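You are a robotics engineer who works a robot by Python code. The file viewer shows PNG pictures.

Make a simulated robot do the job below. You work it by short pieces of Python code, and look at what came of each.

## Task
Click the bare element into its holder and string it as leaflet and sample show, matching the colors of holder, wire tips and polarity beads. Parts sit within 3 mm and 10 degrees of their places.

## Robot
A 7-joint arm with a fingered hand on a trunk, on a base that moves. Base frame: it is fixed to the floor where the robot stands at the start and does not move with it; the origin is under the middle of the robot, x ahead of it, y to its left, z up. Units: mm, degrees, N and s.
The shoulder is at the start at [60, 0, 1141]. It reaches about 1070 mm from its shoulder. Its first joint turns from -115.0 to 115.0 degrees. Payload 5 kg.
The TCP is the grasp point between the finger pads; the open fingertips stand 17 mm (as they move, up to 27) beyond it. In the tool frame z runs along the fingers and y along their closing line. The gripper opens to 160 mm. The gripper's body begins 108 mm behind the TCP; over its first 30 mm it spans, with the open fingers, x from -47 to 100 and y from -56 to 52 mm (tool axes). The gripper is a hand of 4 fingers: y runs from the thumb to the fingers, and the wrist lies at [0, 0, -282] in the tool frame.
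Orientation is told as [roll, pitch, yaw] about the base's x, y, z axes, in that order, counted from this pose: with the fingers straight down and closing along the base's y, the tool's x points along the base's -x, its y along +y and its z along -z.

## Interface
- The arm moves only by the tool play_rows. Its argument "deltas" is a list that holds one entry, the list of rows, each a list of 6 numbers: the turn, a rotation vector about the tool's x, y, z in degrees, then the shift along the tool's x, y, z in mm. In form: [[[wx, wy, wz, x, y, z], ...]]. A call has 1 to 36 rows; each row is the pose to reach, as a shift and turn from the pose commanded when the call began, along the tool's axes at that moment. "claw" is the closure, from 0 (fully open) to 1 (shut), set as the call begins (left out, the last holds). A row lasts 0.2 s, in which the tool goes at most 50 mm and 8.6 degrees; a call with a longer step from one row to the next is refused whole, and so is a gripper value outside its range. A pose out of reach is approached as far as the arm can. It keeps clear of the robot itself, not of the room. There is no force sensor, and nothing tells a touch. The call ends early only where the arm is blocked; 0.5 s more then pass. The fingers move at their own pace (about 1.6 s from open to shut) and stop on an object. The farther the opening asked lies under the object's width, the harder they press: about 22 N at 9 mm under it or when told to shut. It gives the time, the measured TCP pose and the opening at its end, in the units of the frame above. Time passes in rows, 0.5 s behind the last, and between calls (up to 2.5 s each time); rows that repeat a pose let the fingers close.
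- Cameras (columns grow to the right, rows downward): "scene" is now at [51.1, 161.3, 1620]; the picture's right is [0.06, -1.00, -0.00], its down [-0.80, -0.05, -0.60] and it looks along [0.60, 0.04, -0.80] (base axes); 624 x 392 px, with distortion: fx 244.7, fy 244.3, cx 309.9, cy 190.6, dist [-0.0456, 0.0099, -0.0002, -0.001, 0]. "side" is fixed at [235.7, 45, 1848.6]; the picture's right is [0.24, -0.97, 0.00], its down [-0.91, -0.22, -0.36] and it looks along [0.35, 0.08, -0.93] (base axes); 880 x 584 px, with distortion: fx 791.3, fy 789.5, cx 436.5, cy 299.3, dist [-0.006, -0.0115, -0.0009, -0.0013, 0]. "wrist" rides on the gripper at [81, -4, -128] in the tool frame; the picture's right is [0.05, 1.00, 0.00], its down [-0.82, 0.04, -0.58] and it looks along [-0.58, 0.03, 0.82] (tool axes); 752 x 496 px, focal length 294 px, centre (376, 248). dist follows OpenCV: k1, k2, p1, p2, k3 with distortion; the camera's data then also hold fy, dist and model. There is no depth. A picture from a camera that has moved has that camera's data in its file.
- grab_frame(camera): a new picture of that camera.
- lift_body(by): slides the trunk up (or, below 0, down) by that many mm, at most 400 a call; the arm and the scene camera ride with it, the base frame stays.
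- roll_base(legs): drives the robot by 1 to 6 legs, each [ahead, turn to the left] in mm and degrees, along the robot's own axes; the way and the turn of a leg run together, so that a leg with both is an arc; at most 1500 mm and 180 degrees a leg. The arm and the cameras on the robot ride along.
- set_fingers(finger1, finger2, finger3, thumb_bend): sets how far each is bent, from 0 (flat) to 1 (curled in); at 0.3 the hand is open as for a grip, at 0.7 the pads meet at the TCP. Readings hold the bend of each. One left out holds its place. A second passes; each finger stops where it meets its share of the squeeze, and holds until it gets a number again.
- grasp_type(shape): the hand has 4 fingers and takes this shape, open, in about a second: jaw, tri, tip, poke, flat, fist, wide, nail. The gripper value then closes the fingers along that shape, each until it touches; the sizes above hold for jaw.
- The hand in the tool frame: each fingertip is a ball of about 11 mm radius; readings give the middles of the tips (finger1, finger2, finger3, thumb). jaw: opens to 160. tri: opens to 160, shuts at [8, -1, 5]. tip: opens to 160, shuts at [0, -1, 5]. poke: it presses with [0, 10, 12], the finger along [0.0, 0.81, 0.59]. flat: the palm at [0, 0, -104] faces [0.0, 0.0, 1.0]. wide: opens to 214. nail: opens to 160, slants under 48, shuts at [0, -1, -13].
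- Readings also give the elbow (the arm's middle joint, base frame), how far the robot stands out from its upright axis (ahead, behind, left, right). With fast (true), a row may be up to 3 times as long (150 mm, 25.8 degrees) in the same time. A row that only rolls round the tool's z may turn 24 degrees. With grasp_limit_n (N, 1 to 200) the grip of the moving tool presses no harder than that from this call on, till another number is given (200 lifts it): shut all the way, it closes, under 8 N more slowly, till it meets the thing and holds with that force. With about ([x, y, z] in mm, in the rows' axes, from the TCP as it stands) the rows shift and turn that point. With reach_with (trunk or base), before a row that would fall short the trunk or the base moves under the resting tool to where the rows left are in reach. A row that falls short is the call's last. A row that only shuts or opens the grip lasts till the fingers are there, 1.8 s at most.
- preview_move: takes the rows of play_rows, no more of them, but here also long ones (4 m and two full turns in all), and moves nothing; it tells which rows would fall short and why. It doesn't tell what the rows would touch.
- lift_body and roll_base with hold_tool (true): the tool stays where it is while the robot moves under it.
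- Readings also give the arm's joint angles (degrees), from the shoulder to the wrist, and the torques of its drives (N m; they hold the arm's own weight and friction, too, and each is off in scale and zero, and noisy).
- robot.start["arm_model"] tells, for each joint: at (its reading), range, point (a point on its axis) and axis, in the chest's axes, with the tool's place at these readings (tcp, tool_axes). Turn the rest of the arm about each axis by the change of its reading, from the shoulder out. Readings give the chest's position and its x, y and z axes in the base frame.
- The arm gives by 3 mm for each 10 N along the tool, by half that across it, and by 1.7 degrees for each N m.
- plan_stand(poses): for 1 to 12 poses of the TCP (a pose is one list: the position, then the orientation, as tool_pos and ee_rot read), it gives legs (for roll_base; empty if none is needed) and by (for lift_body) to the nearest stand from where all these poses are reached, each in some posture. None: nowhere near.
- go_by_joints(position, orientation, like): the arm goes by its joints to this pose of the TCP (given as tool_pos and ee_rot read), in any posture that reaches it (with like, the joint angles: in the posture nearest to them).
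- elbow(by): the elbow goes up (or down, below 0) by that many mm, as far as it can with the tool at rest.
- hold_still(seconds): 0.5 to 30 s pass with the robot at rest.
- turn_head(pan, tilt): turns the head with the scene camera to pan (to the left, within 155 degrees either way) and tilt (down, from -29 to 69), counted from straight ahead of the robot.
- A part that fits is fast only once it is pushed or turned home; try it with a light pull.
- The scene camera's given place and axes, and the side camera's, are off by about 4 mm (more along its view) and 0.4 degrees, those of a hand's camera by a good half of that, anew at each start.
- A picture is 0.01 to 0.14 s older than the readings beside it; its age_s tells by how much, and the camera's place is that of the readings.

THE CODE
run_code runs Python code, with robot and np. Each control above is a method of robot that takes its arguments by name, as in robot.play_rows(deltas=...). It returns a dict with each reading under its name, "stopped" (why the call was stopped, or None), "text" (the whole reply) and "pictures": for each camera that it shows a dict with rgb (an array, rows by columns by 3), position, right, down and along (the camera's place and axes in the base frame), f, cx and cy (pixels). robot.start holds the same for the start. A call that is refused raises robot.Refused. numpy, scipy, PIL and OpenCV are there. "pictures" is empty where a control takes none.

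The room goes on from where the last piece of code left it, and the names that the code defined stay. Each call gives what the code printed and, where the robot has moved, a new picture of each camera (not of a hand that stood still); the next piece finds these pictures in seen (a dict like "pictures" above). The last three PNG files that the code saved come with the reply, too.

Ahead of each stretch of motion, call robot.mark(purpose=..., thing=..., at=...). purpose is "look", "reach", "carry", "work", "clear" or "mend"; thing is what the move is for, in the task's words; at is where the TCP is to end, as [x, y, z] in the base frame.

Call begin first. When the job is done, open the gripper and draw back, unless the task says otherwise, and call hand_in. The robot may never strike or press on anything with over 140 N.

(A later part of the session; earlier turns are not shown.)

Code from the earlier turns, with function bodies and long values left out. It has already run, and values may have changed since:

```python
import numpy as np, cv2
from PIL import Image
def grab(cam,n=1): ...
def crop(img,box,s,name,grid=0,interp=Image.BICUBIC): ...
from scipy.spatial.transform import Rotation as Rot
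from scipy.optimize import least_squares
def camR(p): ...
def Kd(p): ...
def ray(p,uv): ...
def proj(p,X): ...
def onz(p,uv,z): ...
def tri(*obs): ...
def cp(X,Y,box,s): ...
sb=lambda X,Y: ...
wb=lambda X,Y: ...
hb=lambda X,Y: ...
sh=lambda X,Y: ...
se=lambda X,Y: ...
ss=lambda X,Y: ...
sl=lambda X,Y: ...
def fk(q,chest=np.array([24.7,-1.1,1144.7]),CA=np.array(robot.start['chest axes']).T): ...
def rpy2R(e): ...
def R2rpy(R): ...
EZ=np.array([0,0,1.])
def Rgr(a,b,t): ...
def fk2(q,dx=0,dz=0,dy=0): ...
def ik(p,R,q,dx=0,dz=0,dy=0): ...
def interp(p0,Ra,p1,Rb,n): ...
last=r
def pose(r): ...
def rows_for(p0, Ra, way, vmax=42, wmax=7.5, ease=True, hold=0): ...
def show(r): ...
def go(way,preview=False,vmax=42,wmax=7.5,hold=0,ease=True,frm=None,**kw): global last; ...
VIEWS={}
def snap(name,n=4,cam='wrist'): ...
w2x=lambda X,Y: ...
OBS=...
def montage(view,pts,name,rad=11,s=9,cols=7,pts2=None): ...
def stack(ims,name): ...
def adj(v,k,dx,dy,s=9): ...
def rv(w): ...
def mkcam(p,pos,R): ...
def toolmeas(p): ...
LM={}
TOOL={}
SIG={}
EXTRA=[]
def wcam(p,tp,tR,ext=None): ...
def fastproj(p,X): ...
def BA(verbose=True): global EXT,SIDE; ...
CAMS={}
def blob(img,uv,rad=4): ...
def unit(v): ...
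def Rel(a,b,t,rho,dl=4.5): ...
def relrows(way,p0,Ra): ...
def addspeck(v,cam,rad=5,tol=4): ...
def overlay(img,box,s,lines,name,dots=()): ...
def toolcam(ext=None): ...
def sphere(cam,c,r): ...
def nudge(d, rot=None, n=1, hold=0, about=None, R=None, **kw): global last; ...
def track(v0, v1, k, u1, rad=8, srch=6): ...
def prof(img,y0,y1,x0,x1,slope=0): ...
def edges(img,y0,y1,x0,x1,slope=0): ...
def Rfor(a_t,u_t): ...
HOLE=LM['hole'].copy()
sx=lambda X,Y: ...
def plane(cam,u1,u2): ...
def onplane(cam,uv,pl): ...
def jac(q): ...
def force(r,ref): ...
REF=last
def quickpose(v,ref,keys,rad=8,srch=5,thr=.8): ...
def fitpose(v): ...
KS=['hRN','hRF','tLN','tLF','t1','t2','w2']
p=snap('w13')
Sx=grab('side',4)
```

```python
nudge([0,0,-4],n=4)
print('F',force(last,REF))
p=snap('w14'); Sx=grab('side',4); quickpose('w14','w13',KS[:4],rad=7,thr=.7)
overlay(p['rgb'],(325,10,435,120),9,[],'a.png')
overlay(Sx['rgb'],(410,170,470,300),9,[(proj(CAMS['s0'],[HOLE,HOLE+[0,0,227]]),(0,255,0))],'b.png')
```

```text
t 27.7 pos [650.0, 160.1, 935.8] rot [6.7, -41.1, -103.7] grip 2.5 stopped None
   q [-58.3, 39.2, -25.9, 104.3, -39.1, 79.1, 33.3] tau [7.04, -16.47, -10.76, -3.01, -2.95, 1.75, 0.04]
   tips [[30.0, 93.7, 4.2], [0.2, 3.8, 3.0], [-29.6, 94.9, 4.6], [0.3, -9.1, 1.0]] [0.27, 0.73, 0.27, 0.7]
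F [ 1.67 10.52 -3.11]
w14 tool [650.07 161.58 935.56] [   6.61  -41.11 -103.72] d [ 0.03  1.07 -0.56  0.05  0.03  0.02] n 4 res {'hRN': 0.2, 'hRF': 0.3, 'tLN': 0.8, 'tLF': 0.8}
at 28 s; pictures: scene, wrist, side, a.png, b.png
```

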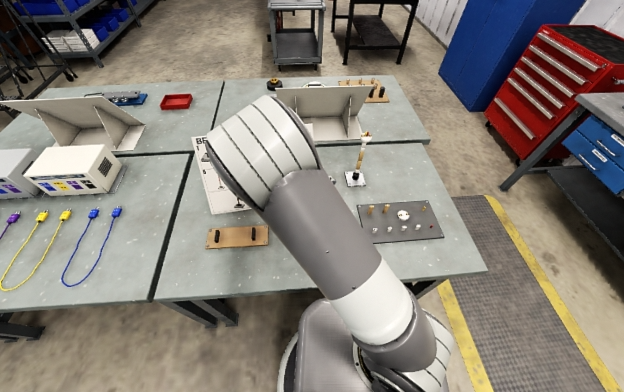

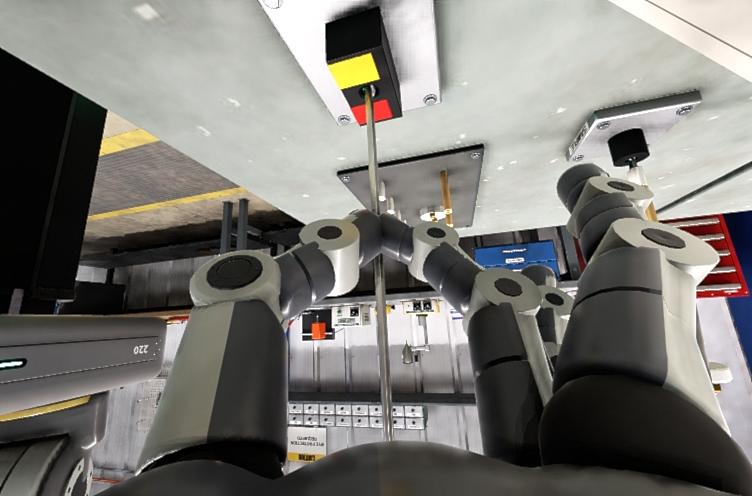

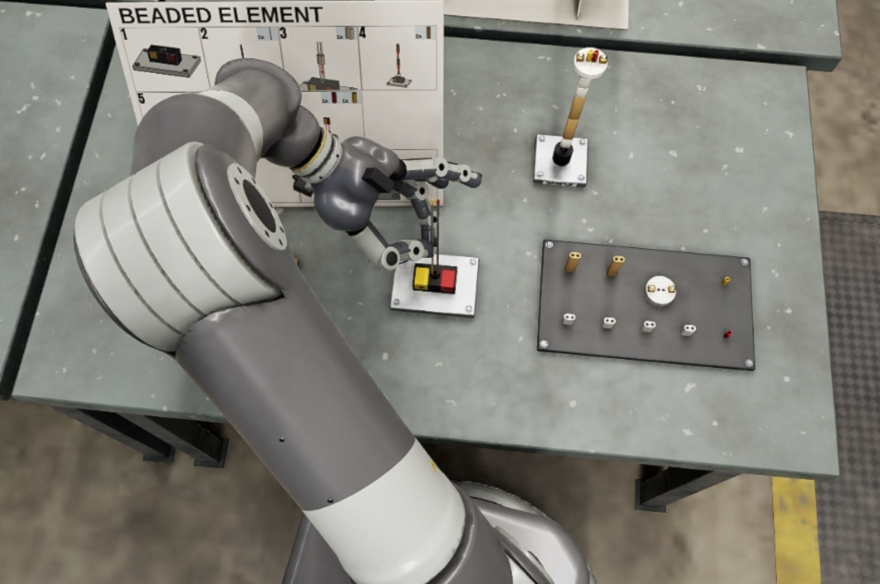

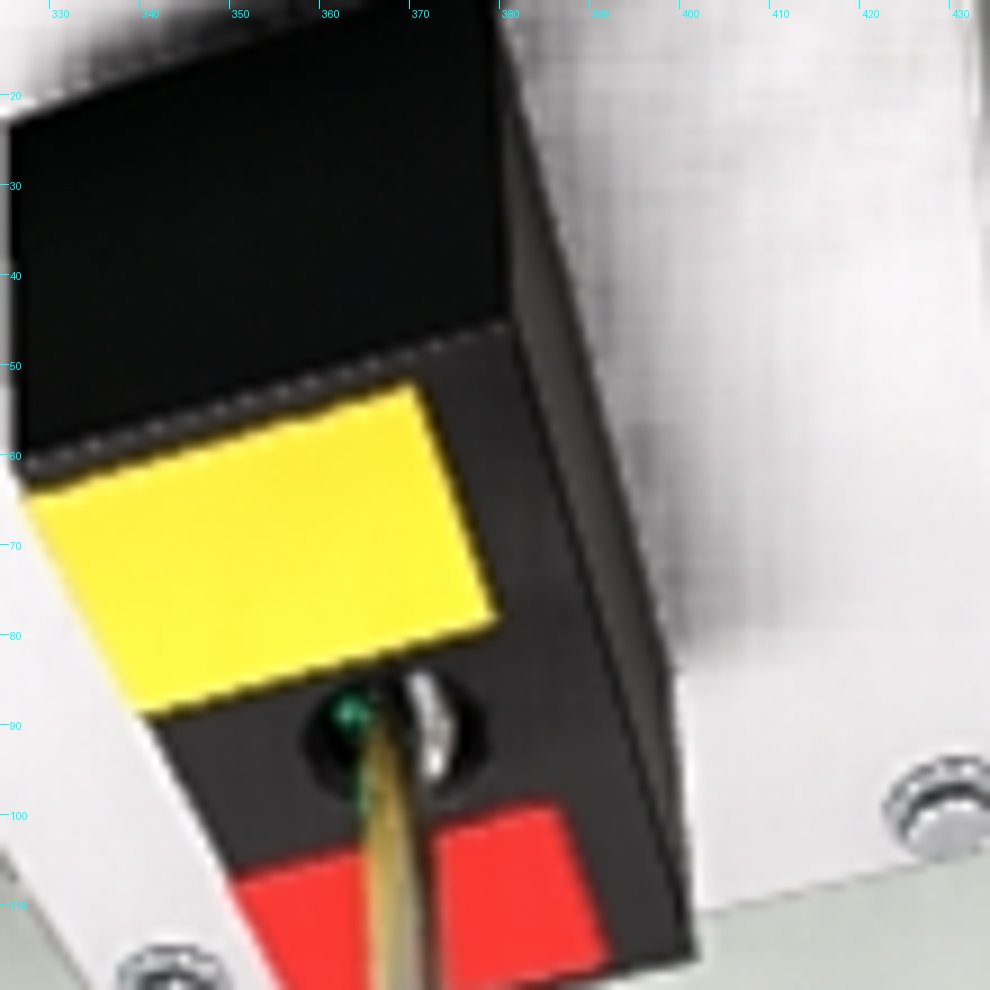

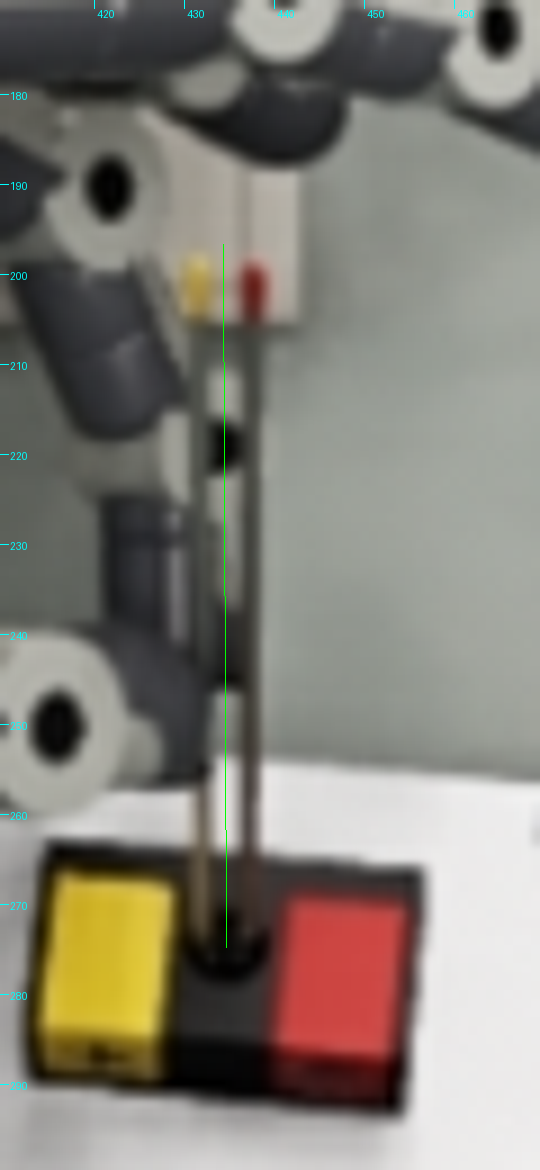

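```python
def tipsSide(img):
    g=img[190:212,424:445].astype(float); yy,xx=np.mgrid[190:212,424:445]
    wy=np.clip(g[...,1]-g[...,2]-25,0,None); wr=np.clip(g[...,0]-g[...,1]-25,0,None)*(g[...,1]<90)
    return [np.array([(w*xx).sum()/w.sum(),(w*yy).sum()/w.sum()]) for w in (wy,wr)]
print(tipsSide(Sx['rgb']))
robot.mark(purpose="work",thing="bare element",at=[650,158,941])
nudge([0,0,4],n=3)
print('F',force(last,REF))
p=snap('w15'); Sx=grab('side',4); print(tipsSide(Sx['rgb'])); quickpose('w15','w14',KS[:4],rad=7,thr=.7)
overlay(p['rgb'],(325,10,435,120),9,[],'a.png')
overlay(Sx['rgb'],(410,170,470,300),9,[(proj(CAMS['s0'],[HOLE,HOLE+[0,0,227]]),(0,255,0))],'b.png')
```

```text
[array([431.51, 201.22]), array([437.56, 201.71])]
t 28.7 pos [649.0, 159.1, 936.5] rot [6.6, -41.4, -104.0] grip 2.8 stopped None
   q [-58.4, 39.2, -26.0, 104.1, -39.3, 79.6, 33.1] tau [6.22, -18.31, -11.78, -1.94, -3.66, 2.83, 0.18]
   tips [[30.0, 115.8, -8.4], [0.2, 4.6, 3.6], [-29.8, 117.1, -8.9], [0.2, -10.6, 1.9]] [0.09, 0.72, 0.08, 0.71]
F [ 4.1  12.36 -9.91]
[array([431.51, 201.21]), array([437.56, 201.7 ])]
w15 tool [650.33 160.8  936.61] [   6.61  -41.37 -104.06] d [ 0.54  1.28  0.05  0.02 -0.    0.02] n 4 res {'hRN': 0.2, 'hRF': 0.2, 'tLN': 1.0, 'tLF': 1.1}
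at 29 s; pictures: scene, wrist, side, a.png, b.png
```

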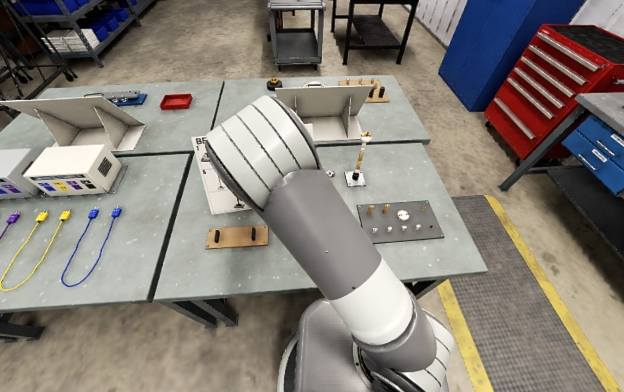

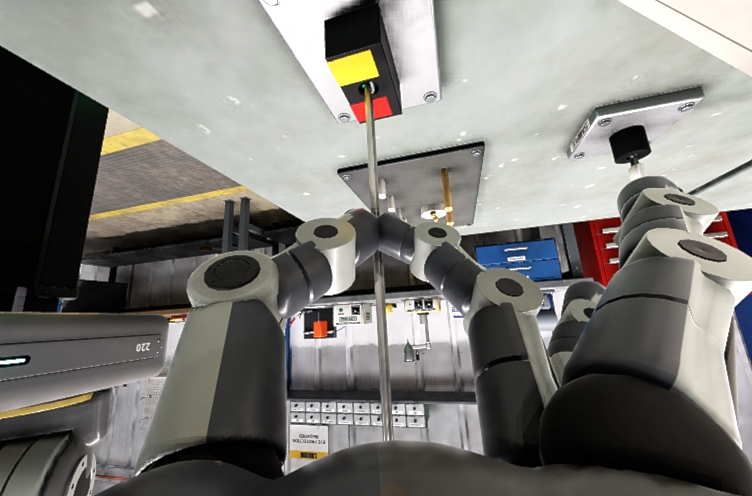

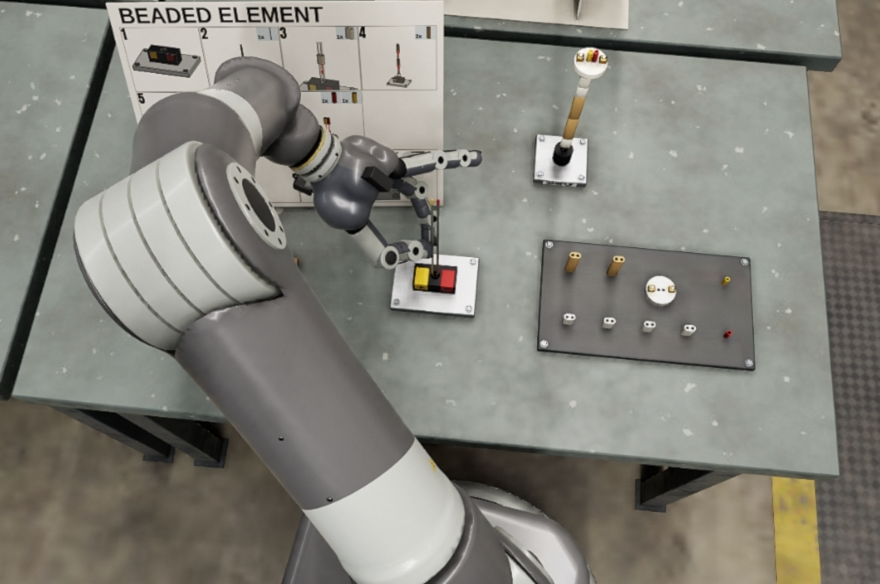

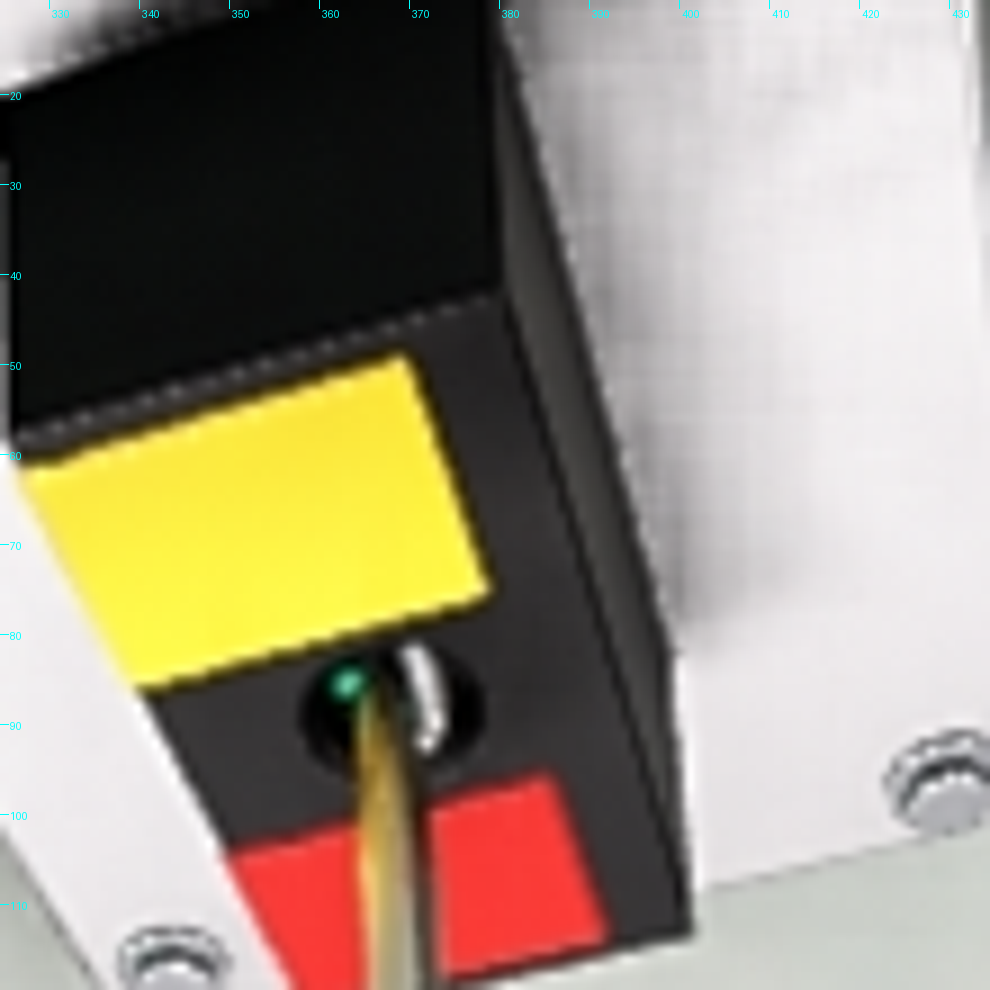

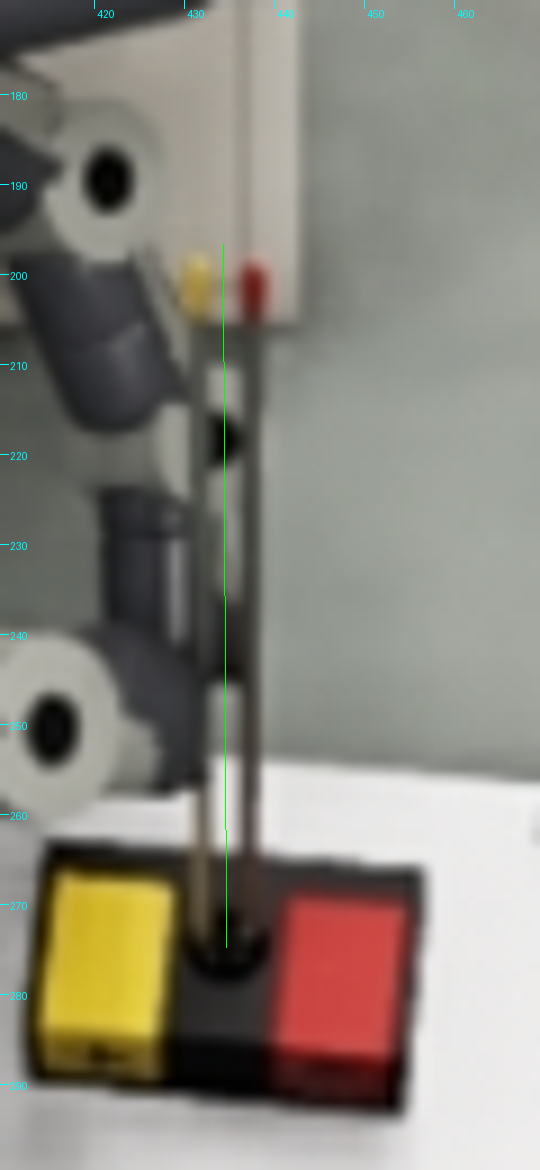

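```python
hy=unit((LM['hLF']+LM['hLN']-LM['hRF']-LM['hRN'])*[1,1,0]); hx=np.cross(hy,EZ)
RB=Rel(-hy,hx,13,0,3.0); print(R2rpy(RB))
p0=np.array([648.8,156.0,940.2]); Ra=TOOL['w13'][1]
robot.mark(purpose="clear",thing="bare element",at=[650,185,965])
d0=Ra.T@np.array([0.8,4.5,-3.]); d1=Ra.T@np.array([1,28,24.])
rows=[[0,0,0,*map(float,d0)]]*2+[[0,0,0,*map(float,d0+(d1-d0)*s)] for s in (.15,.5,1)]
last=robot.play_rows(deltas=[rows],claw=0.8); show(last)
p0=p0+np.array([1,28,24.])
mid=interp(p0,Ra,p0,RB,10)
way=[([646,190,1075],mid[5][1]),([646,172,1100],mid[8][1]),(np.array([647.8,146.8,1098])-RB@np.array([0,-.3,5]),RB)]
robot.mark(purpose="reach",thing="white bead",at=[650,-156,828])
go(way,frm=(p0,Ra),vmax=34,wmax=7,hold=1)
p=snap('w16'); Sx=grab('side',4); print(toolmeas(p)[0],way[-1][0])
overlay(p['rgb'],(300,100,460,270),7,[],'a.png')
```

```text
[  3.    13.   -81.74]
t 30.2 pos [652.8, 182.0, 960.5] rot [6.8, -41.7, -104.5] grip 31.1 stopped None
   q [-59.7, 38.5, -26.1, 100.5, -40.9, 85.8, 30.6] tau [2.11, -18.22, -6.54, -7.06, -1.35, 0.61, 0.05]
   tips [[30.6, 124.2, -14.7], [-0.5, 25.7, 5.4], [-30.0, 124.1, -14.1], [-0.6, -28.6, 4.7]] [0.01, 0.62, 0.02, 0.62]
t 33.8 pos [649.2, 139.3, 1102.1] rot [2.7, 12.8, -82.0] grip 31.9 stopped None
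   q [-36.7, 0.3, -26.8, 117.5, -4.0, 69.4, -24.3] tau [0.07, -10.56, -0.82, -9.48, 0.61, -0.17, 0.05]
   tips [[30.6, 124.2, -14.7], [-0.5, 25.7, 5.4], [-29.6, 123.4, -14.8], [-0.6, -28.6, 4.7]] [0.01, 0.62, 0.02, 0.62]
[ 649.2   139.69 1101.55] [ 648.    145.69 1102.88]
at 34 s; pictures: scene, wrist, side, a.png
```

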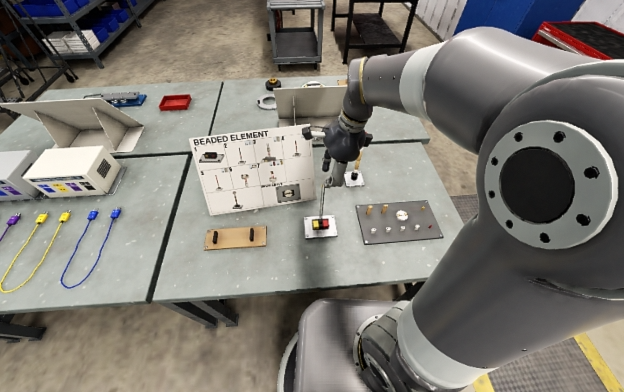

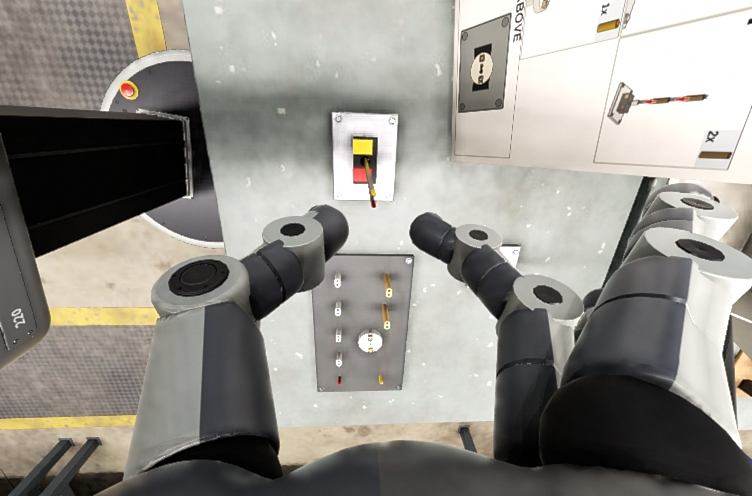

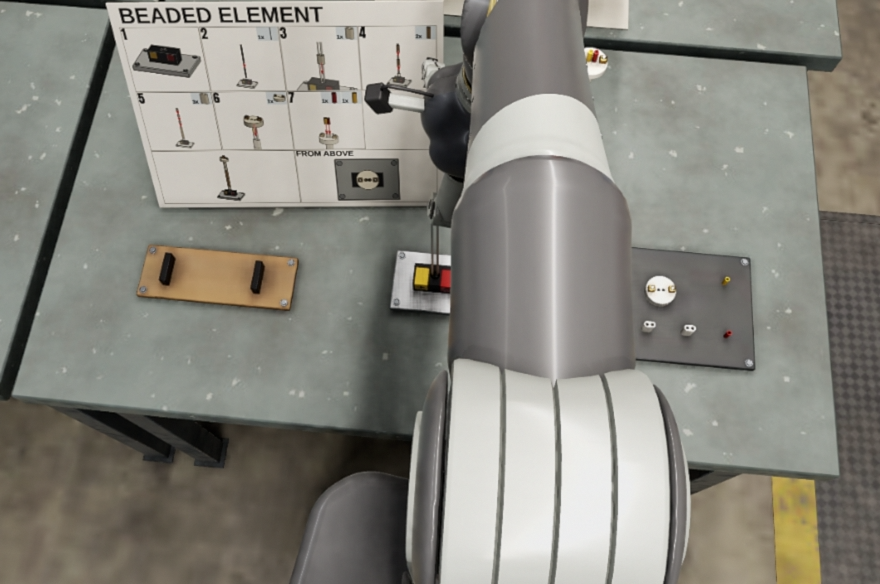

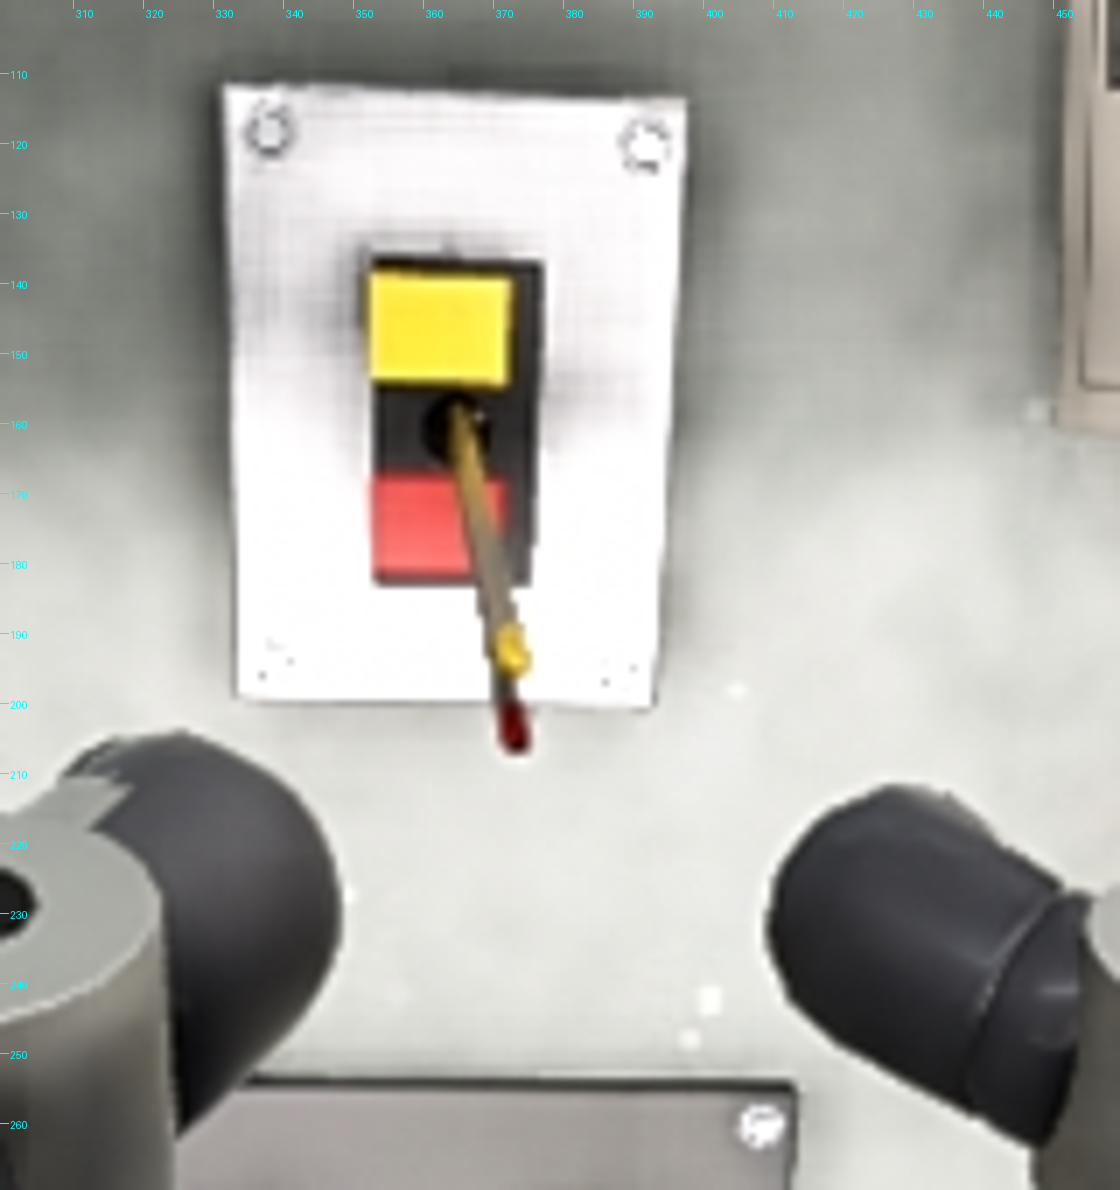

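```python
for v in ['w10','w11','w12','w13','w14','w15']: OBS.pop(v,None)
def approxcam(v):
    p=VIEWS[v]; c=wcam(p,*toolmeas(p)); c['cx']=375.5;c['cy']=247.5; return c
c=approxcam('w16')
ks=['hLN','hLF','tLF','tRF','tRN','w1','w2','w3','w4','t1','t2','disc','spw30','spw31','spw33','spw35','lBR']
pred={k:proj(c,LM[k]) for k in ks if k in LM}
montage('w16',pred,'a.png',rad=9,s=10,cols=8)
overlay(p['rgb'],(360,180,386,212),30,[],'b.png')
```

```text
at 34 s; pictures: a.png, b.png
```

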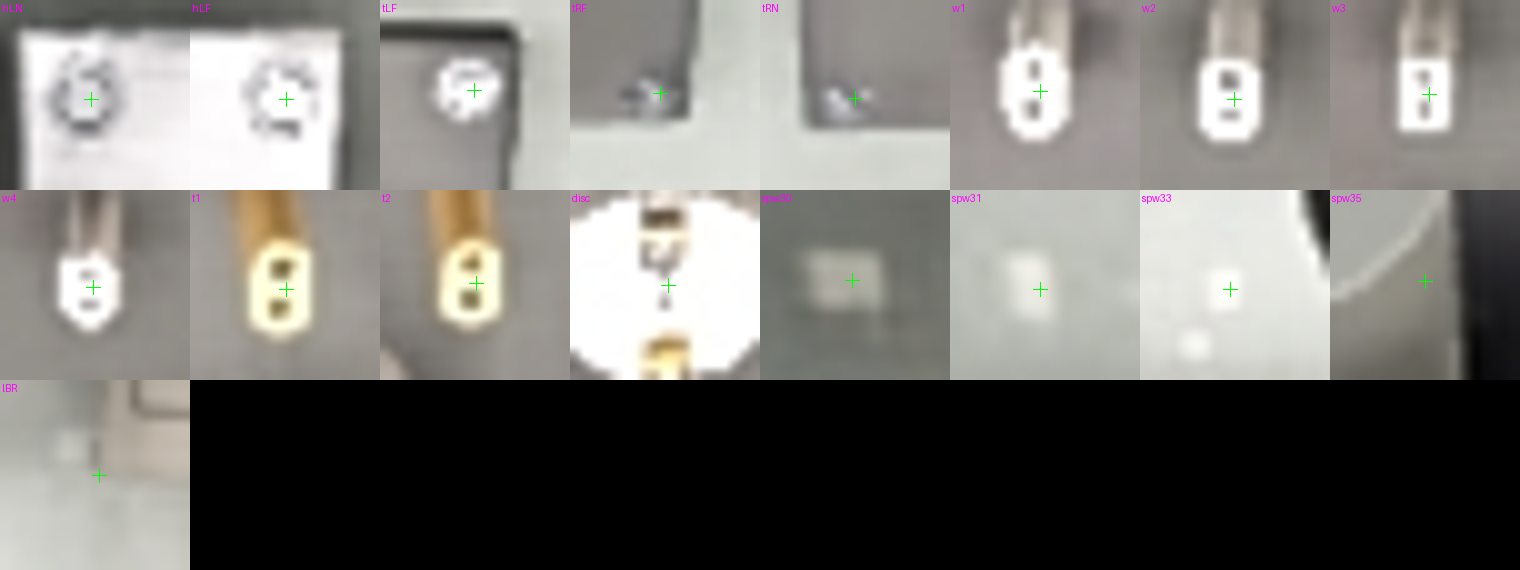

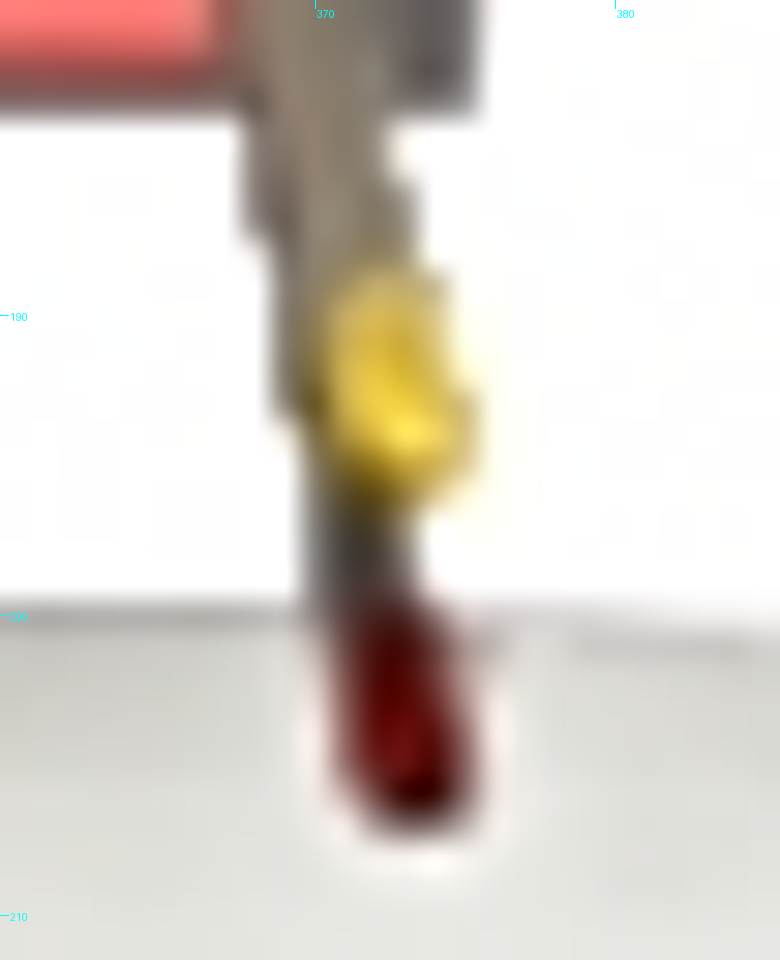

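```python
OBS['w16']={k:tuple(u) for k,u in pred.items() if k not in('spw35','disc','lBR')}
for k,d in {'hLN':(-5,-3),'hLF':(-4,0),'tLF':(-6,0),'tRF':(-10,4),'tRN':(-7,2),'w1':(-6,-1),'w2':(-4,-1),'w3':(-4,-1),'w4':(-4,2),'t1':(-6,-1),'t2':(-5,-1),'spw30':(-7,-1),'spw31':(-11,-4),'spw33':(-5,0)}.items(): adj('w16',k,*d,s=10)
OBS['w16']['yT']=(372.5,192.3); OBS['w16']['rT']=(372.85,203.2)
OBS['s0']['yT']=(431.45,201.25); OBS['s0']['rT']=(437.6,201.8); SIG['yT']=SIG['rT']=.25
EXTRA.clear(); EXTRA.append(lambda L,tl,c:[(L['yT'][2]-L['rT'][2])/.1,(np.linalg.norm(L['yT']-L['rT'])-7)/.1])
BA(False)
for k in ['yT','rT','hole','w1','w2','w3','w4','t1','t2','disc','yel','red','tLF','tRN']: print(k,LM[k])
d=LM['yT']-LM['rT']; print('yaw',np.degrees(np.arctan2(-d[0],d[1])),(LM['yT']+LM['rT'])/2,TOOL['w16'][0])
tc=toolcam()
def onx(uv,x):
    o,v=ray(tc,uv); return o+v*(x-o[0])/v[0]
print('finger DIP',onx((479,235),10),'PIP',onx((546,295),11),'thumb DIP',onx((293,230),13),'PIP',onx((199,276),15))
```

```text
EXT [ 0.75 -1.48  1.1   0.05 -0.04  0.16] sd [0.82 1.06 0.8  0.09 0.12 0.1 ] SIDE [-1.4   0.18  2.17 -0.08 -0.03 -0.02] pp [0.02 0.  ]
w0 dpose [ 0.53 -0.04  0.01  0.03 -0.   -0.03] rms 0.13 {}
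w1 dpose [-0.41 -0.36 -0.42 -0.02  0.03 -0.03] rms 0.1 {}
w2 dpose [-0.01  0.29  0.44 -0.04 -0.02 -0.01] rms 0.11 {}
w3 dpose [-0.58  0.39  0.08  0.04  0.02 -0.02] rms 0.08 {}
w4 dpose [ 0.22  0.4  -0.3  -0.04 -0.01  0.08] rms 0.12 {}
w5 dpose [ 0.34  0.4  -0.23 -0.02  0.01  0.06] rms 0.13 {}
w6 dpose [ 0.22 -0.63  0.27 -0.   -0.01 -0.03] rms 0.13 {}
w7 dpose [-0.19  0.16 -0.31  0.01  0.   -0.02] rms 0.04 {}
w8 dpose [-0.56 -0.39  0.38  0.01  0.   -0.03] rms 0.11 {}
w9 dpose [-0.05 -0.08  0.11 -0.02  0.    0.  ] rms 0.09 {}
w16 dpose [ 0.51 -0.17 -0.07  0.02 -0.04  0.03] rms 0.11 {}
s0 {}
yT [ 647.11  150.39 1051.61]
rT [ 648.45  143.48 1051.61]
hole [647.75 146.83 836.38]
w1 [634.56 -46.69 828.01]
w2 [ 642.27 -101.11  827.93]
w3 [ 650.09 -155.54  827.84]
w4 [ 657.89 -210.    827.78]
t1 [713.7  -35.38 857.95]
t2 [722.17 -94.79 858.02]
disc [ 708.47 -165.05  818.89]
yel [ 744.66 -253.12  823.91]
red [ 665.75 -264.59  823.09]
tLF [745.11   0.18 808.78]
tRN [ 634.74 -300.25  807.56]
yaw 10.981209902251244 [ 647.78  146.93 1051.61] [ 649.71  139.52 1101.47]
finger DIP [ 10.    46.06 -12.04] PIP [ 11.    58.31 -51.66] thumb DIP [ 13.   -37.74 -19.28] PIP [ 15.   -60.66 -53.06]
at 34 s; pictures: none, as the robot has not moved
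```

```python
PC=np.array([0,-0.3,4.6])
def beadyaw(cam,u1,u2,z):
    d=onz(cam,u1,z)-onz(cam,u2,z); d*=np.sign(d[1]); return np.degrees(np.arctan2(-d[0],d[1])),np.linalg.norm(d)
for k,(a,b) in {'w1':((224,521),(254,524)),'w2':((464,543),(494,547)),'w3':((704,565),(735,568)),'w4':((945,586),(975,590)),'t1':((257,150),(287,154)),'t2':((519,173),(550,177)),'disc':((771,358),(801,360))}.items():
    print(k,beadyaw(CAMS['s0'],sb(*a),sb(*b),LM[k][2]))
TGp=LM['w4']+[0,0,-5]-RB@PC
robot.mark(purpose="reach",thing="white bead",at=[float(v) for v in TGp])
go([(TGp+[0,8,70],RB),(TGp+[0,0,32],RB)],frm=TOOL['w16'],vmax=42,hold=1)
p=snap('w17'); print(toolmeas(p)[0],TGp+[0,0,32])
c=approxcam('w17')
def predall(c,ks,m=14):
    out={}
    for k in ks:
        if k in LM:
            u=proj(c,LM[k])
            if m<u[0]<752-m and m<u[1]<440 and (LM[k]-c['position'])@c['along']>0: out[k]=u
    return out
pred=predall(c,['tRN','tRF','w2','w3','w4','t2','disc','yel','red','spw36','spw20','spw22'])
montage('w17',pred,'a.png',rad=18,s=7,cols=6)
overlay(p['rgb'],(320,150,440,270),8,[],'b.png')
```

```text
w1 (np.float64(7.5757739582731665), np.float64(6.875904472461468))
w2 (np.float64(5.536965639391989), np.float64(6.869078641203218))
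w3 (np.float64(7.76126705814325), np.float64(7.069181511596222))
w4 (np.float64(5.516969140455064), np.float64(6.829131555408177))
t1 (np.float64(5.3278297144229985), np.float64(6.894700037693391))
t2 (np.float64(5.590628917424511), np.float64(7.0959963872660285))
disc (np.float64(9.554484858130373), np.float64(7.018759619157931))
t 37.6 pos [661.5, -208.4, 860.8] rot [3.1, 13.0, -81.4] grip 31.9 stopped None
   q [7.8, 37.2, -31.1, 113.5, 27.0, 56.8, -90.5] tau [2.39, -17.44, -5.55, -6.43, 0.31, 0.53, -0.01]
   tips [[30.6, 124.2, -14.7], [-0.5, 25.7, 5.4], [-29.6, 123.4, -14.8], [-0.6, -28.6, 4.7]] [0.01, 0.62, 0.02, 0.62]
[ 660.69 -208.25  860.67] [ 658.09 -211.02  859.27]
at 38 s; pictures: scene, wrist, side, a.png, b.png
```

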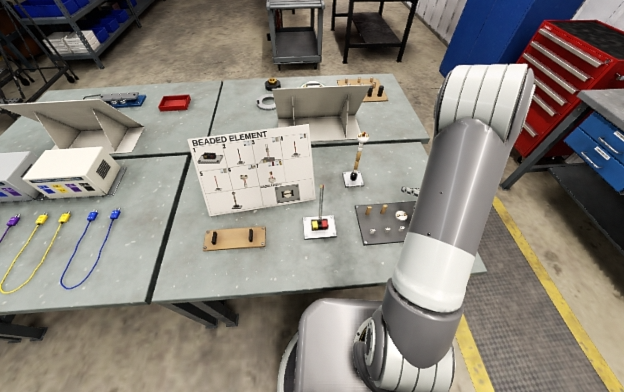

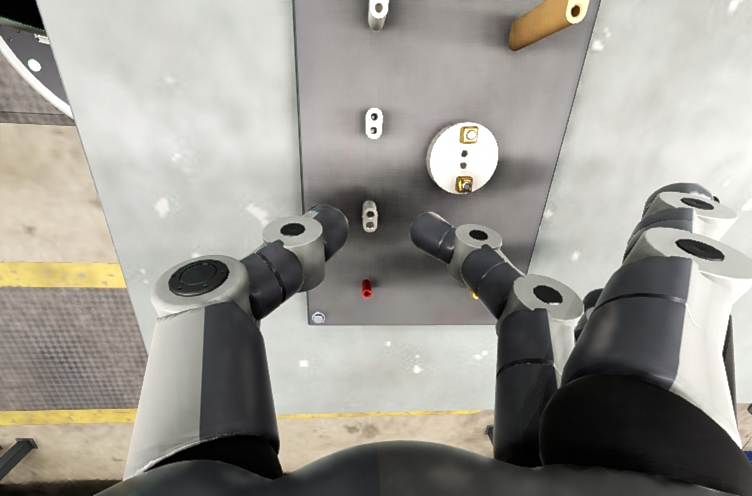

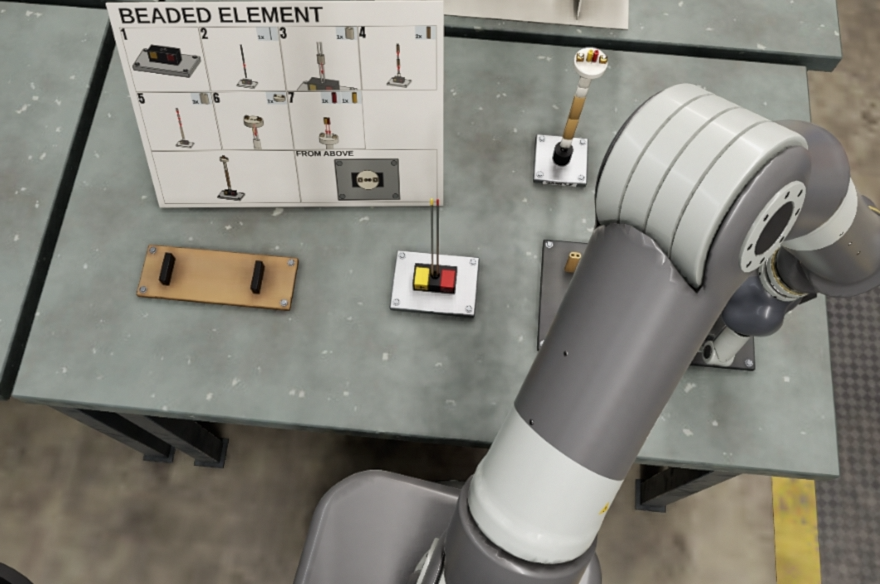

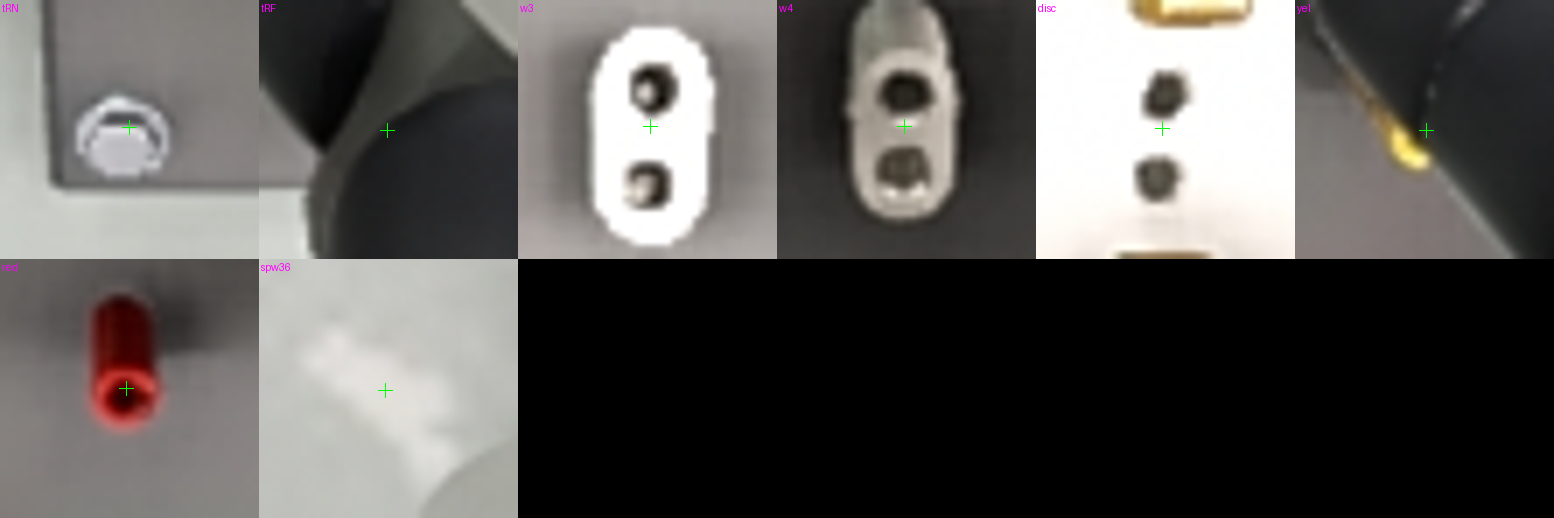

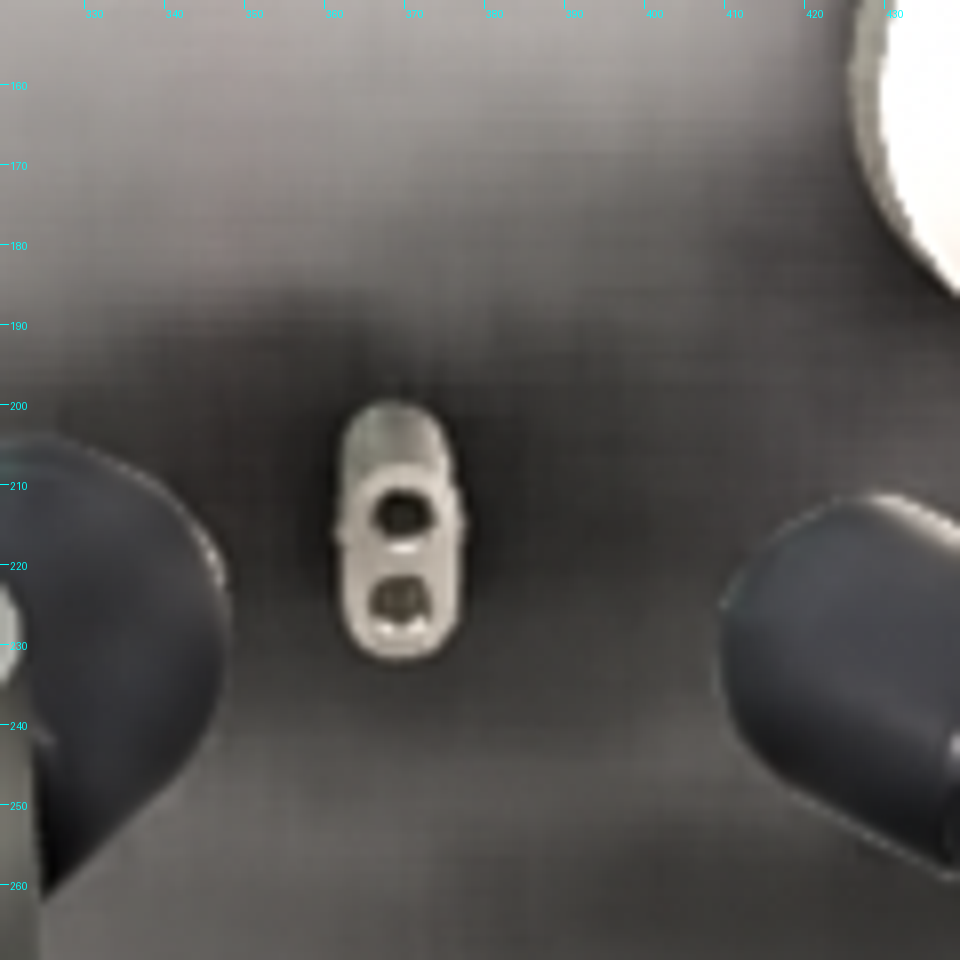

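```python
OBS['w17']={k:tuple(pred[k]) for k in ['tRN','w3','w4','disc','red']}
for k,d in {'tRN':(-6,12),'w3':(0,10),'w4':(0,9),'disc':(0,8),'red':(-1,10)}.items(): adj('w17',k,*d,s=7)
BA(False)
for k in ['w3','w4','disc','red','yT','rT']: print(k,LM[k])
print(TOOL['w17'][0],R2rpy(TOOL['w17'][1]))
def yawR(y): return rv(np.array([0,0,y]))
def stadium(r,h,n=48):
    th=np.linspace(0,2*np.pi,n+1)+1e-6
    return np.c_[r*np.cos(th),r*np.sin(th)+h*np.sign(np.sin(th)),np.zeros(n+1)]
def circ(r,c,n=24):
    th=np.linspace(0,2*np.pi,n+1); return np.c_[c[0]+r*np.cos(th),c[1]+r*np.sin(th),np.full(n+1,c[2])]
def beadlines(cam,top,R,L,r=4.4,h=3.5,rb=2.0):
    W=lambda P:fastproj(cam,top+P@R.T); S=stadium(r,h); out=[(W(S),(0,255,0)),(W(S-[0,0,L]),(255,0,255))]
    for y in ({h,-h}): out+=[(W(circ(rb,(0,y,0))),(0,255,0)),(W(circ(rb,(0,y,-L))),(0,160,255))]
    return out
c=CAMS['w17']; img=VIEWS['w17']['rgb']
def side_by(ims,name):
    M=Image.new('RGB',(sum(i.width+6 for i in ims),max(i.height for i in ims)));x=0
    for i in ims: M.paste(i,(x,0));x+=i.width+6
    M.save(name)
side_by([overlay(img,(355,192,385,238),20,beadlines(c,LM['w4'],yawR(8.2),20),None),overlay(img,(359,100,389,146),20,beadlines(c,LM['w3'],yawR(8.2),20),None)],'a.png')
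overlay(img,(415,110,510,205),10,[(fastproj(c,circ(21,LM['disc'],60)),(0,255,0)),(fastproj(c,circ(21,LM['disc']-[0,0,11],60)),(255,0,255))],'b.png')
```

```text
EXT [ 0.95 -1.59  1.14  0.06 -0.07  0.16] sd [0.71 0.87 0.78 0.08 0.11 0.08] SIDE [-1.76  0.53  2.71 -0.11 -0.04 -0.02] pp [ 0.02 -0.01]
w0 dpose [ 0.53 -0.06 -0.    0.03 -0.   -0.03] rms 0.13 {}
w1 dpose [-0.51 -0.39 -0.35 -0.02  0.03 -0.02] rms 0.11 {}
w2 dpose [-0.02  0.2   0.61 -0.04 -0.02 -0.02] rms 0.11 {}
w3 dpose [-0.55  0.29  0.14  0.04  0.02 -0.03] rms 0.08 {}
w4 dpose [ 0.22  0.37 -0.28 -0.03 -0.01  0.08] rms 0.12 {}
w5 dpose [ 0.33  0.37 -0.24 -0.02  0.01  0.06] rms 0.13 {}
w6 dpose [ 0.21 -0.66  0.23 -0.   -0.01 -0.03] rms 0.13 {}
w7 dpose [-0.2   0.13 -0.34  0.01  0.   -0.02] rms 0.04 {}
w8 dpose [-0.57 -0.41  0.35  0.01  0.   -0.03] rms 0.11 {}
w9 dpose [-0.01 -0.13  0.22 -0.03 -0.    0.  ] rms 0.1 {}
w16 dpose [ 0.61 -0.13  0.06  0.01 -0.03  0.02] rms 0.12 {}
w17 dpose [-0.    0.36 -0.45  0.02 -0.01  0.01] rms 0.06 {}
s0 {}
w3 [ 650.   -155.79  828.  ]
w4 [ 657.79 -210.21  828.  ]
disc [ 708.28 -165.24  819.16]
red [ 665.59 -264.82  823.44]
yT [ 647.08  150.43 1051.54]
rT [ 648.42  143.52 1051.54]
[ 660.69 -207.9   860.23] [  3.11  13.03 -81.4 ]
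at 38 s; pictures: a.png, b.png
```

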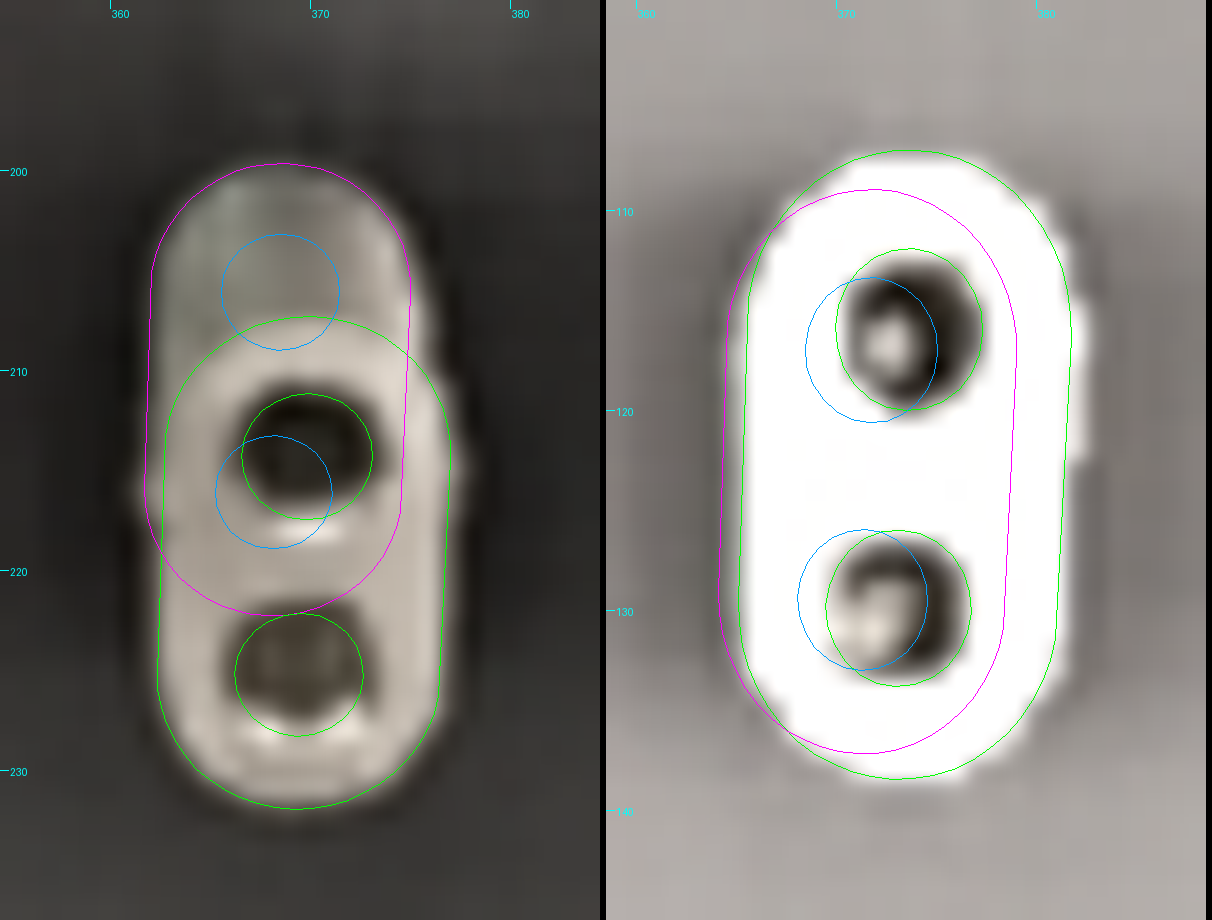

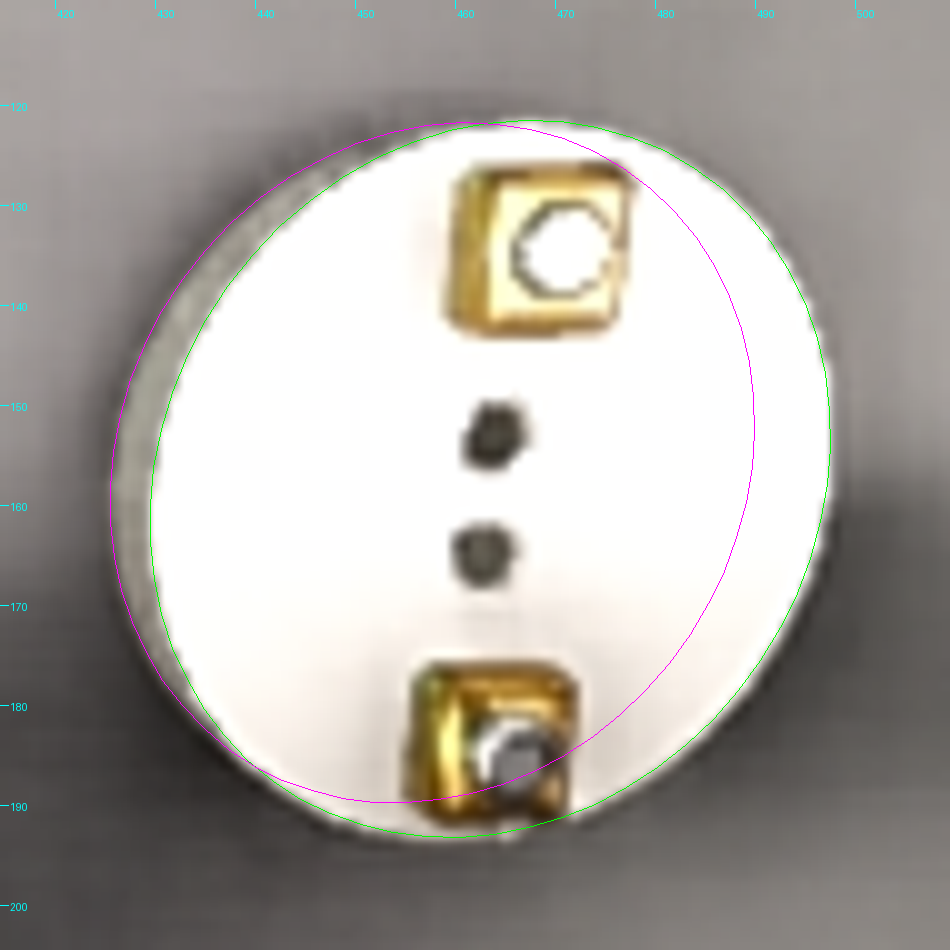

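```python
TGp=LM['w4']+[0,0,-5]-RB@PC
go([(TGp+[0,0,18],RB),(TGp,RB)],frm=TOOL['w17'],vmax=12,claw=0.87,hold=1)
p=snap('w18'); print(toolmeas(p)[0],TGp)
c=approxcam('w18')
pred=predall(c,['tRN','w3','w4','disc','red'])
montage('w18',pred,'a.png',rad=20,s=7,cols=6)
overlay(p['rgb'],(330,195,430,270),12,beadlines(c,LM['w4'],yawR(8.2),20),'b.png')
```

```text
t 39.2 pos [656.2, -209.9, 829.3] rot [2.8, 12.9, -82.1] grip 21.2 stopped None
   q [8.9, 40.9, -30.0, 113.5, 31.3, 53.9, -92.6] tau [-0.72, -15.71, -5.04, -5.31, 0.55, 0.46, 0.07]
   tips [[29.4, 124.6, -13.9], [-0.2, 19.7, 6.3], [-30.4, 125.5, -14.5], [0.5, -22.3, 4.1]] [0.01, 0.65, 0.01, 0.65]
[ 656.   -210.66  828.49] [ 657.99 -211.23  827.49]
at 39 s; pictures: scene, wrist, side, a.png, b.png
```

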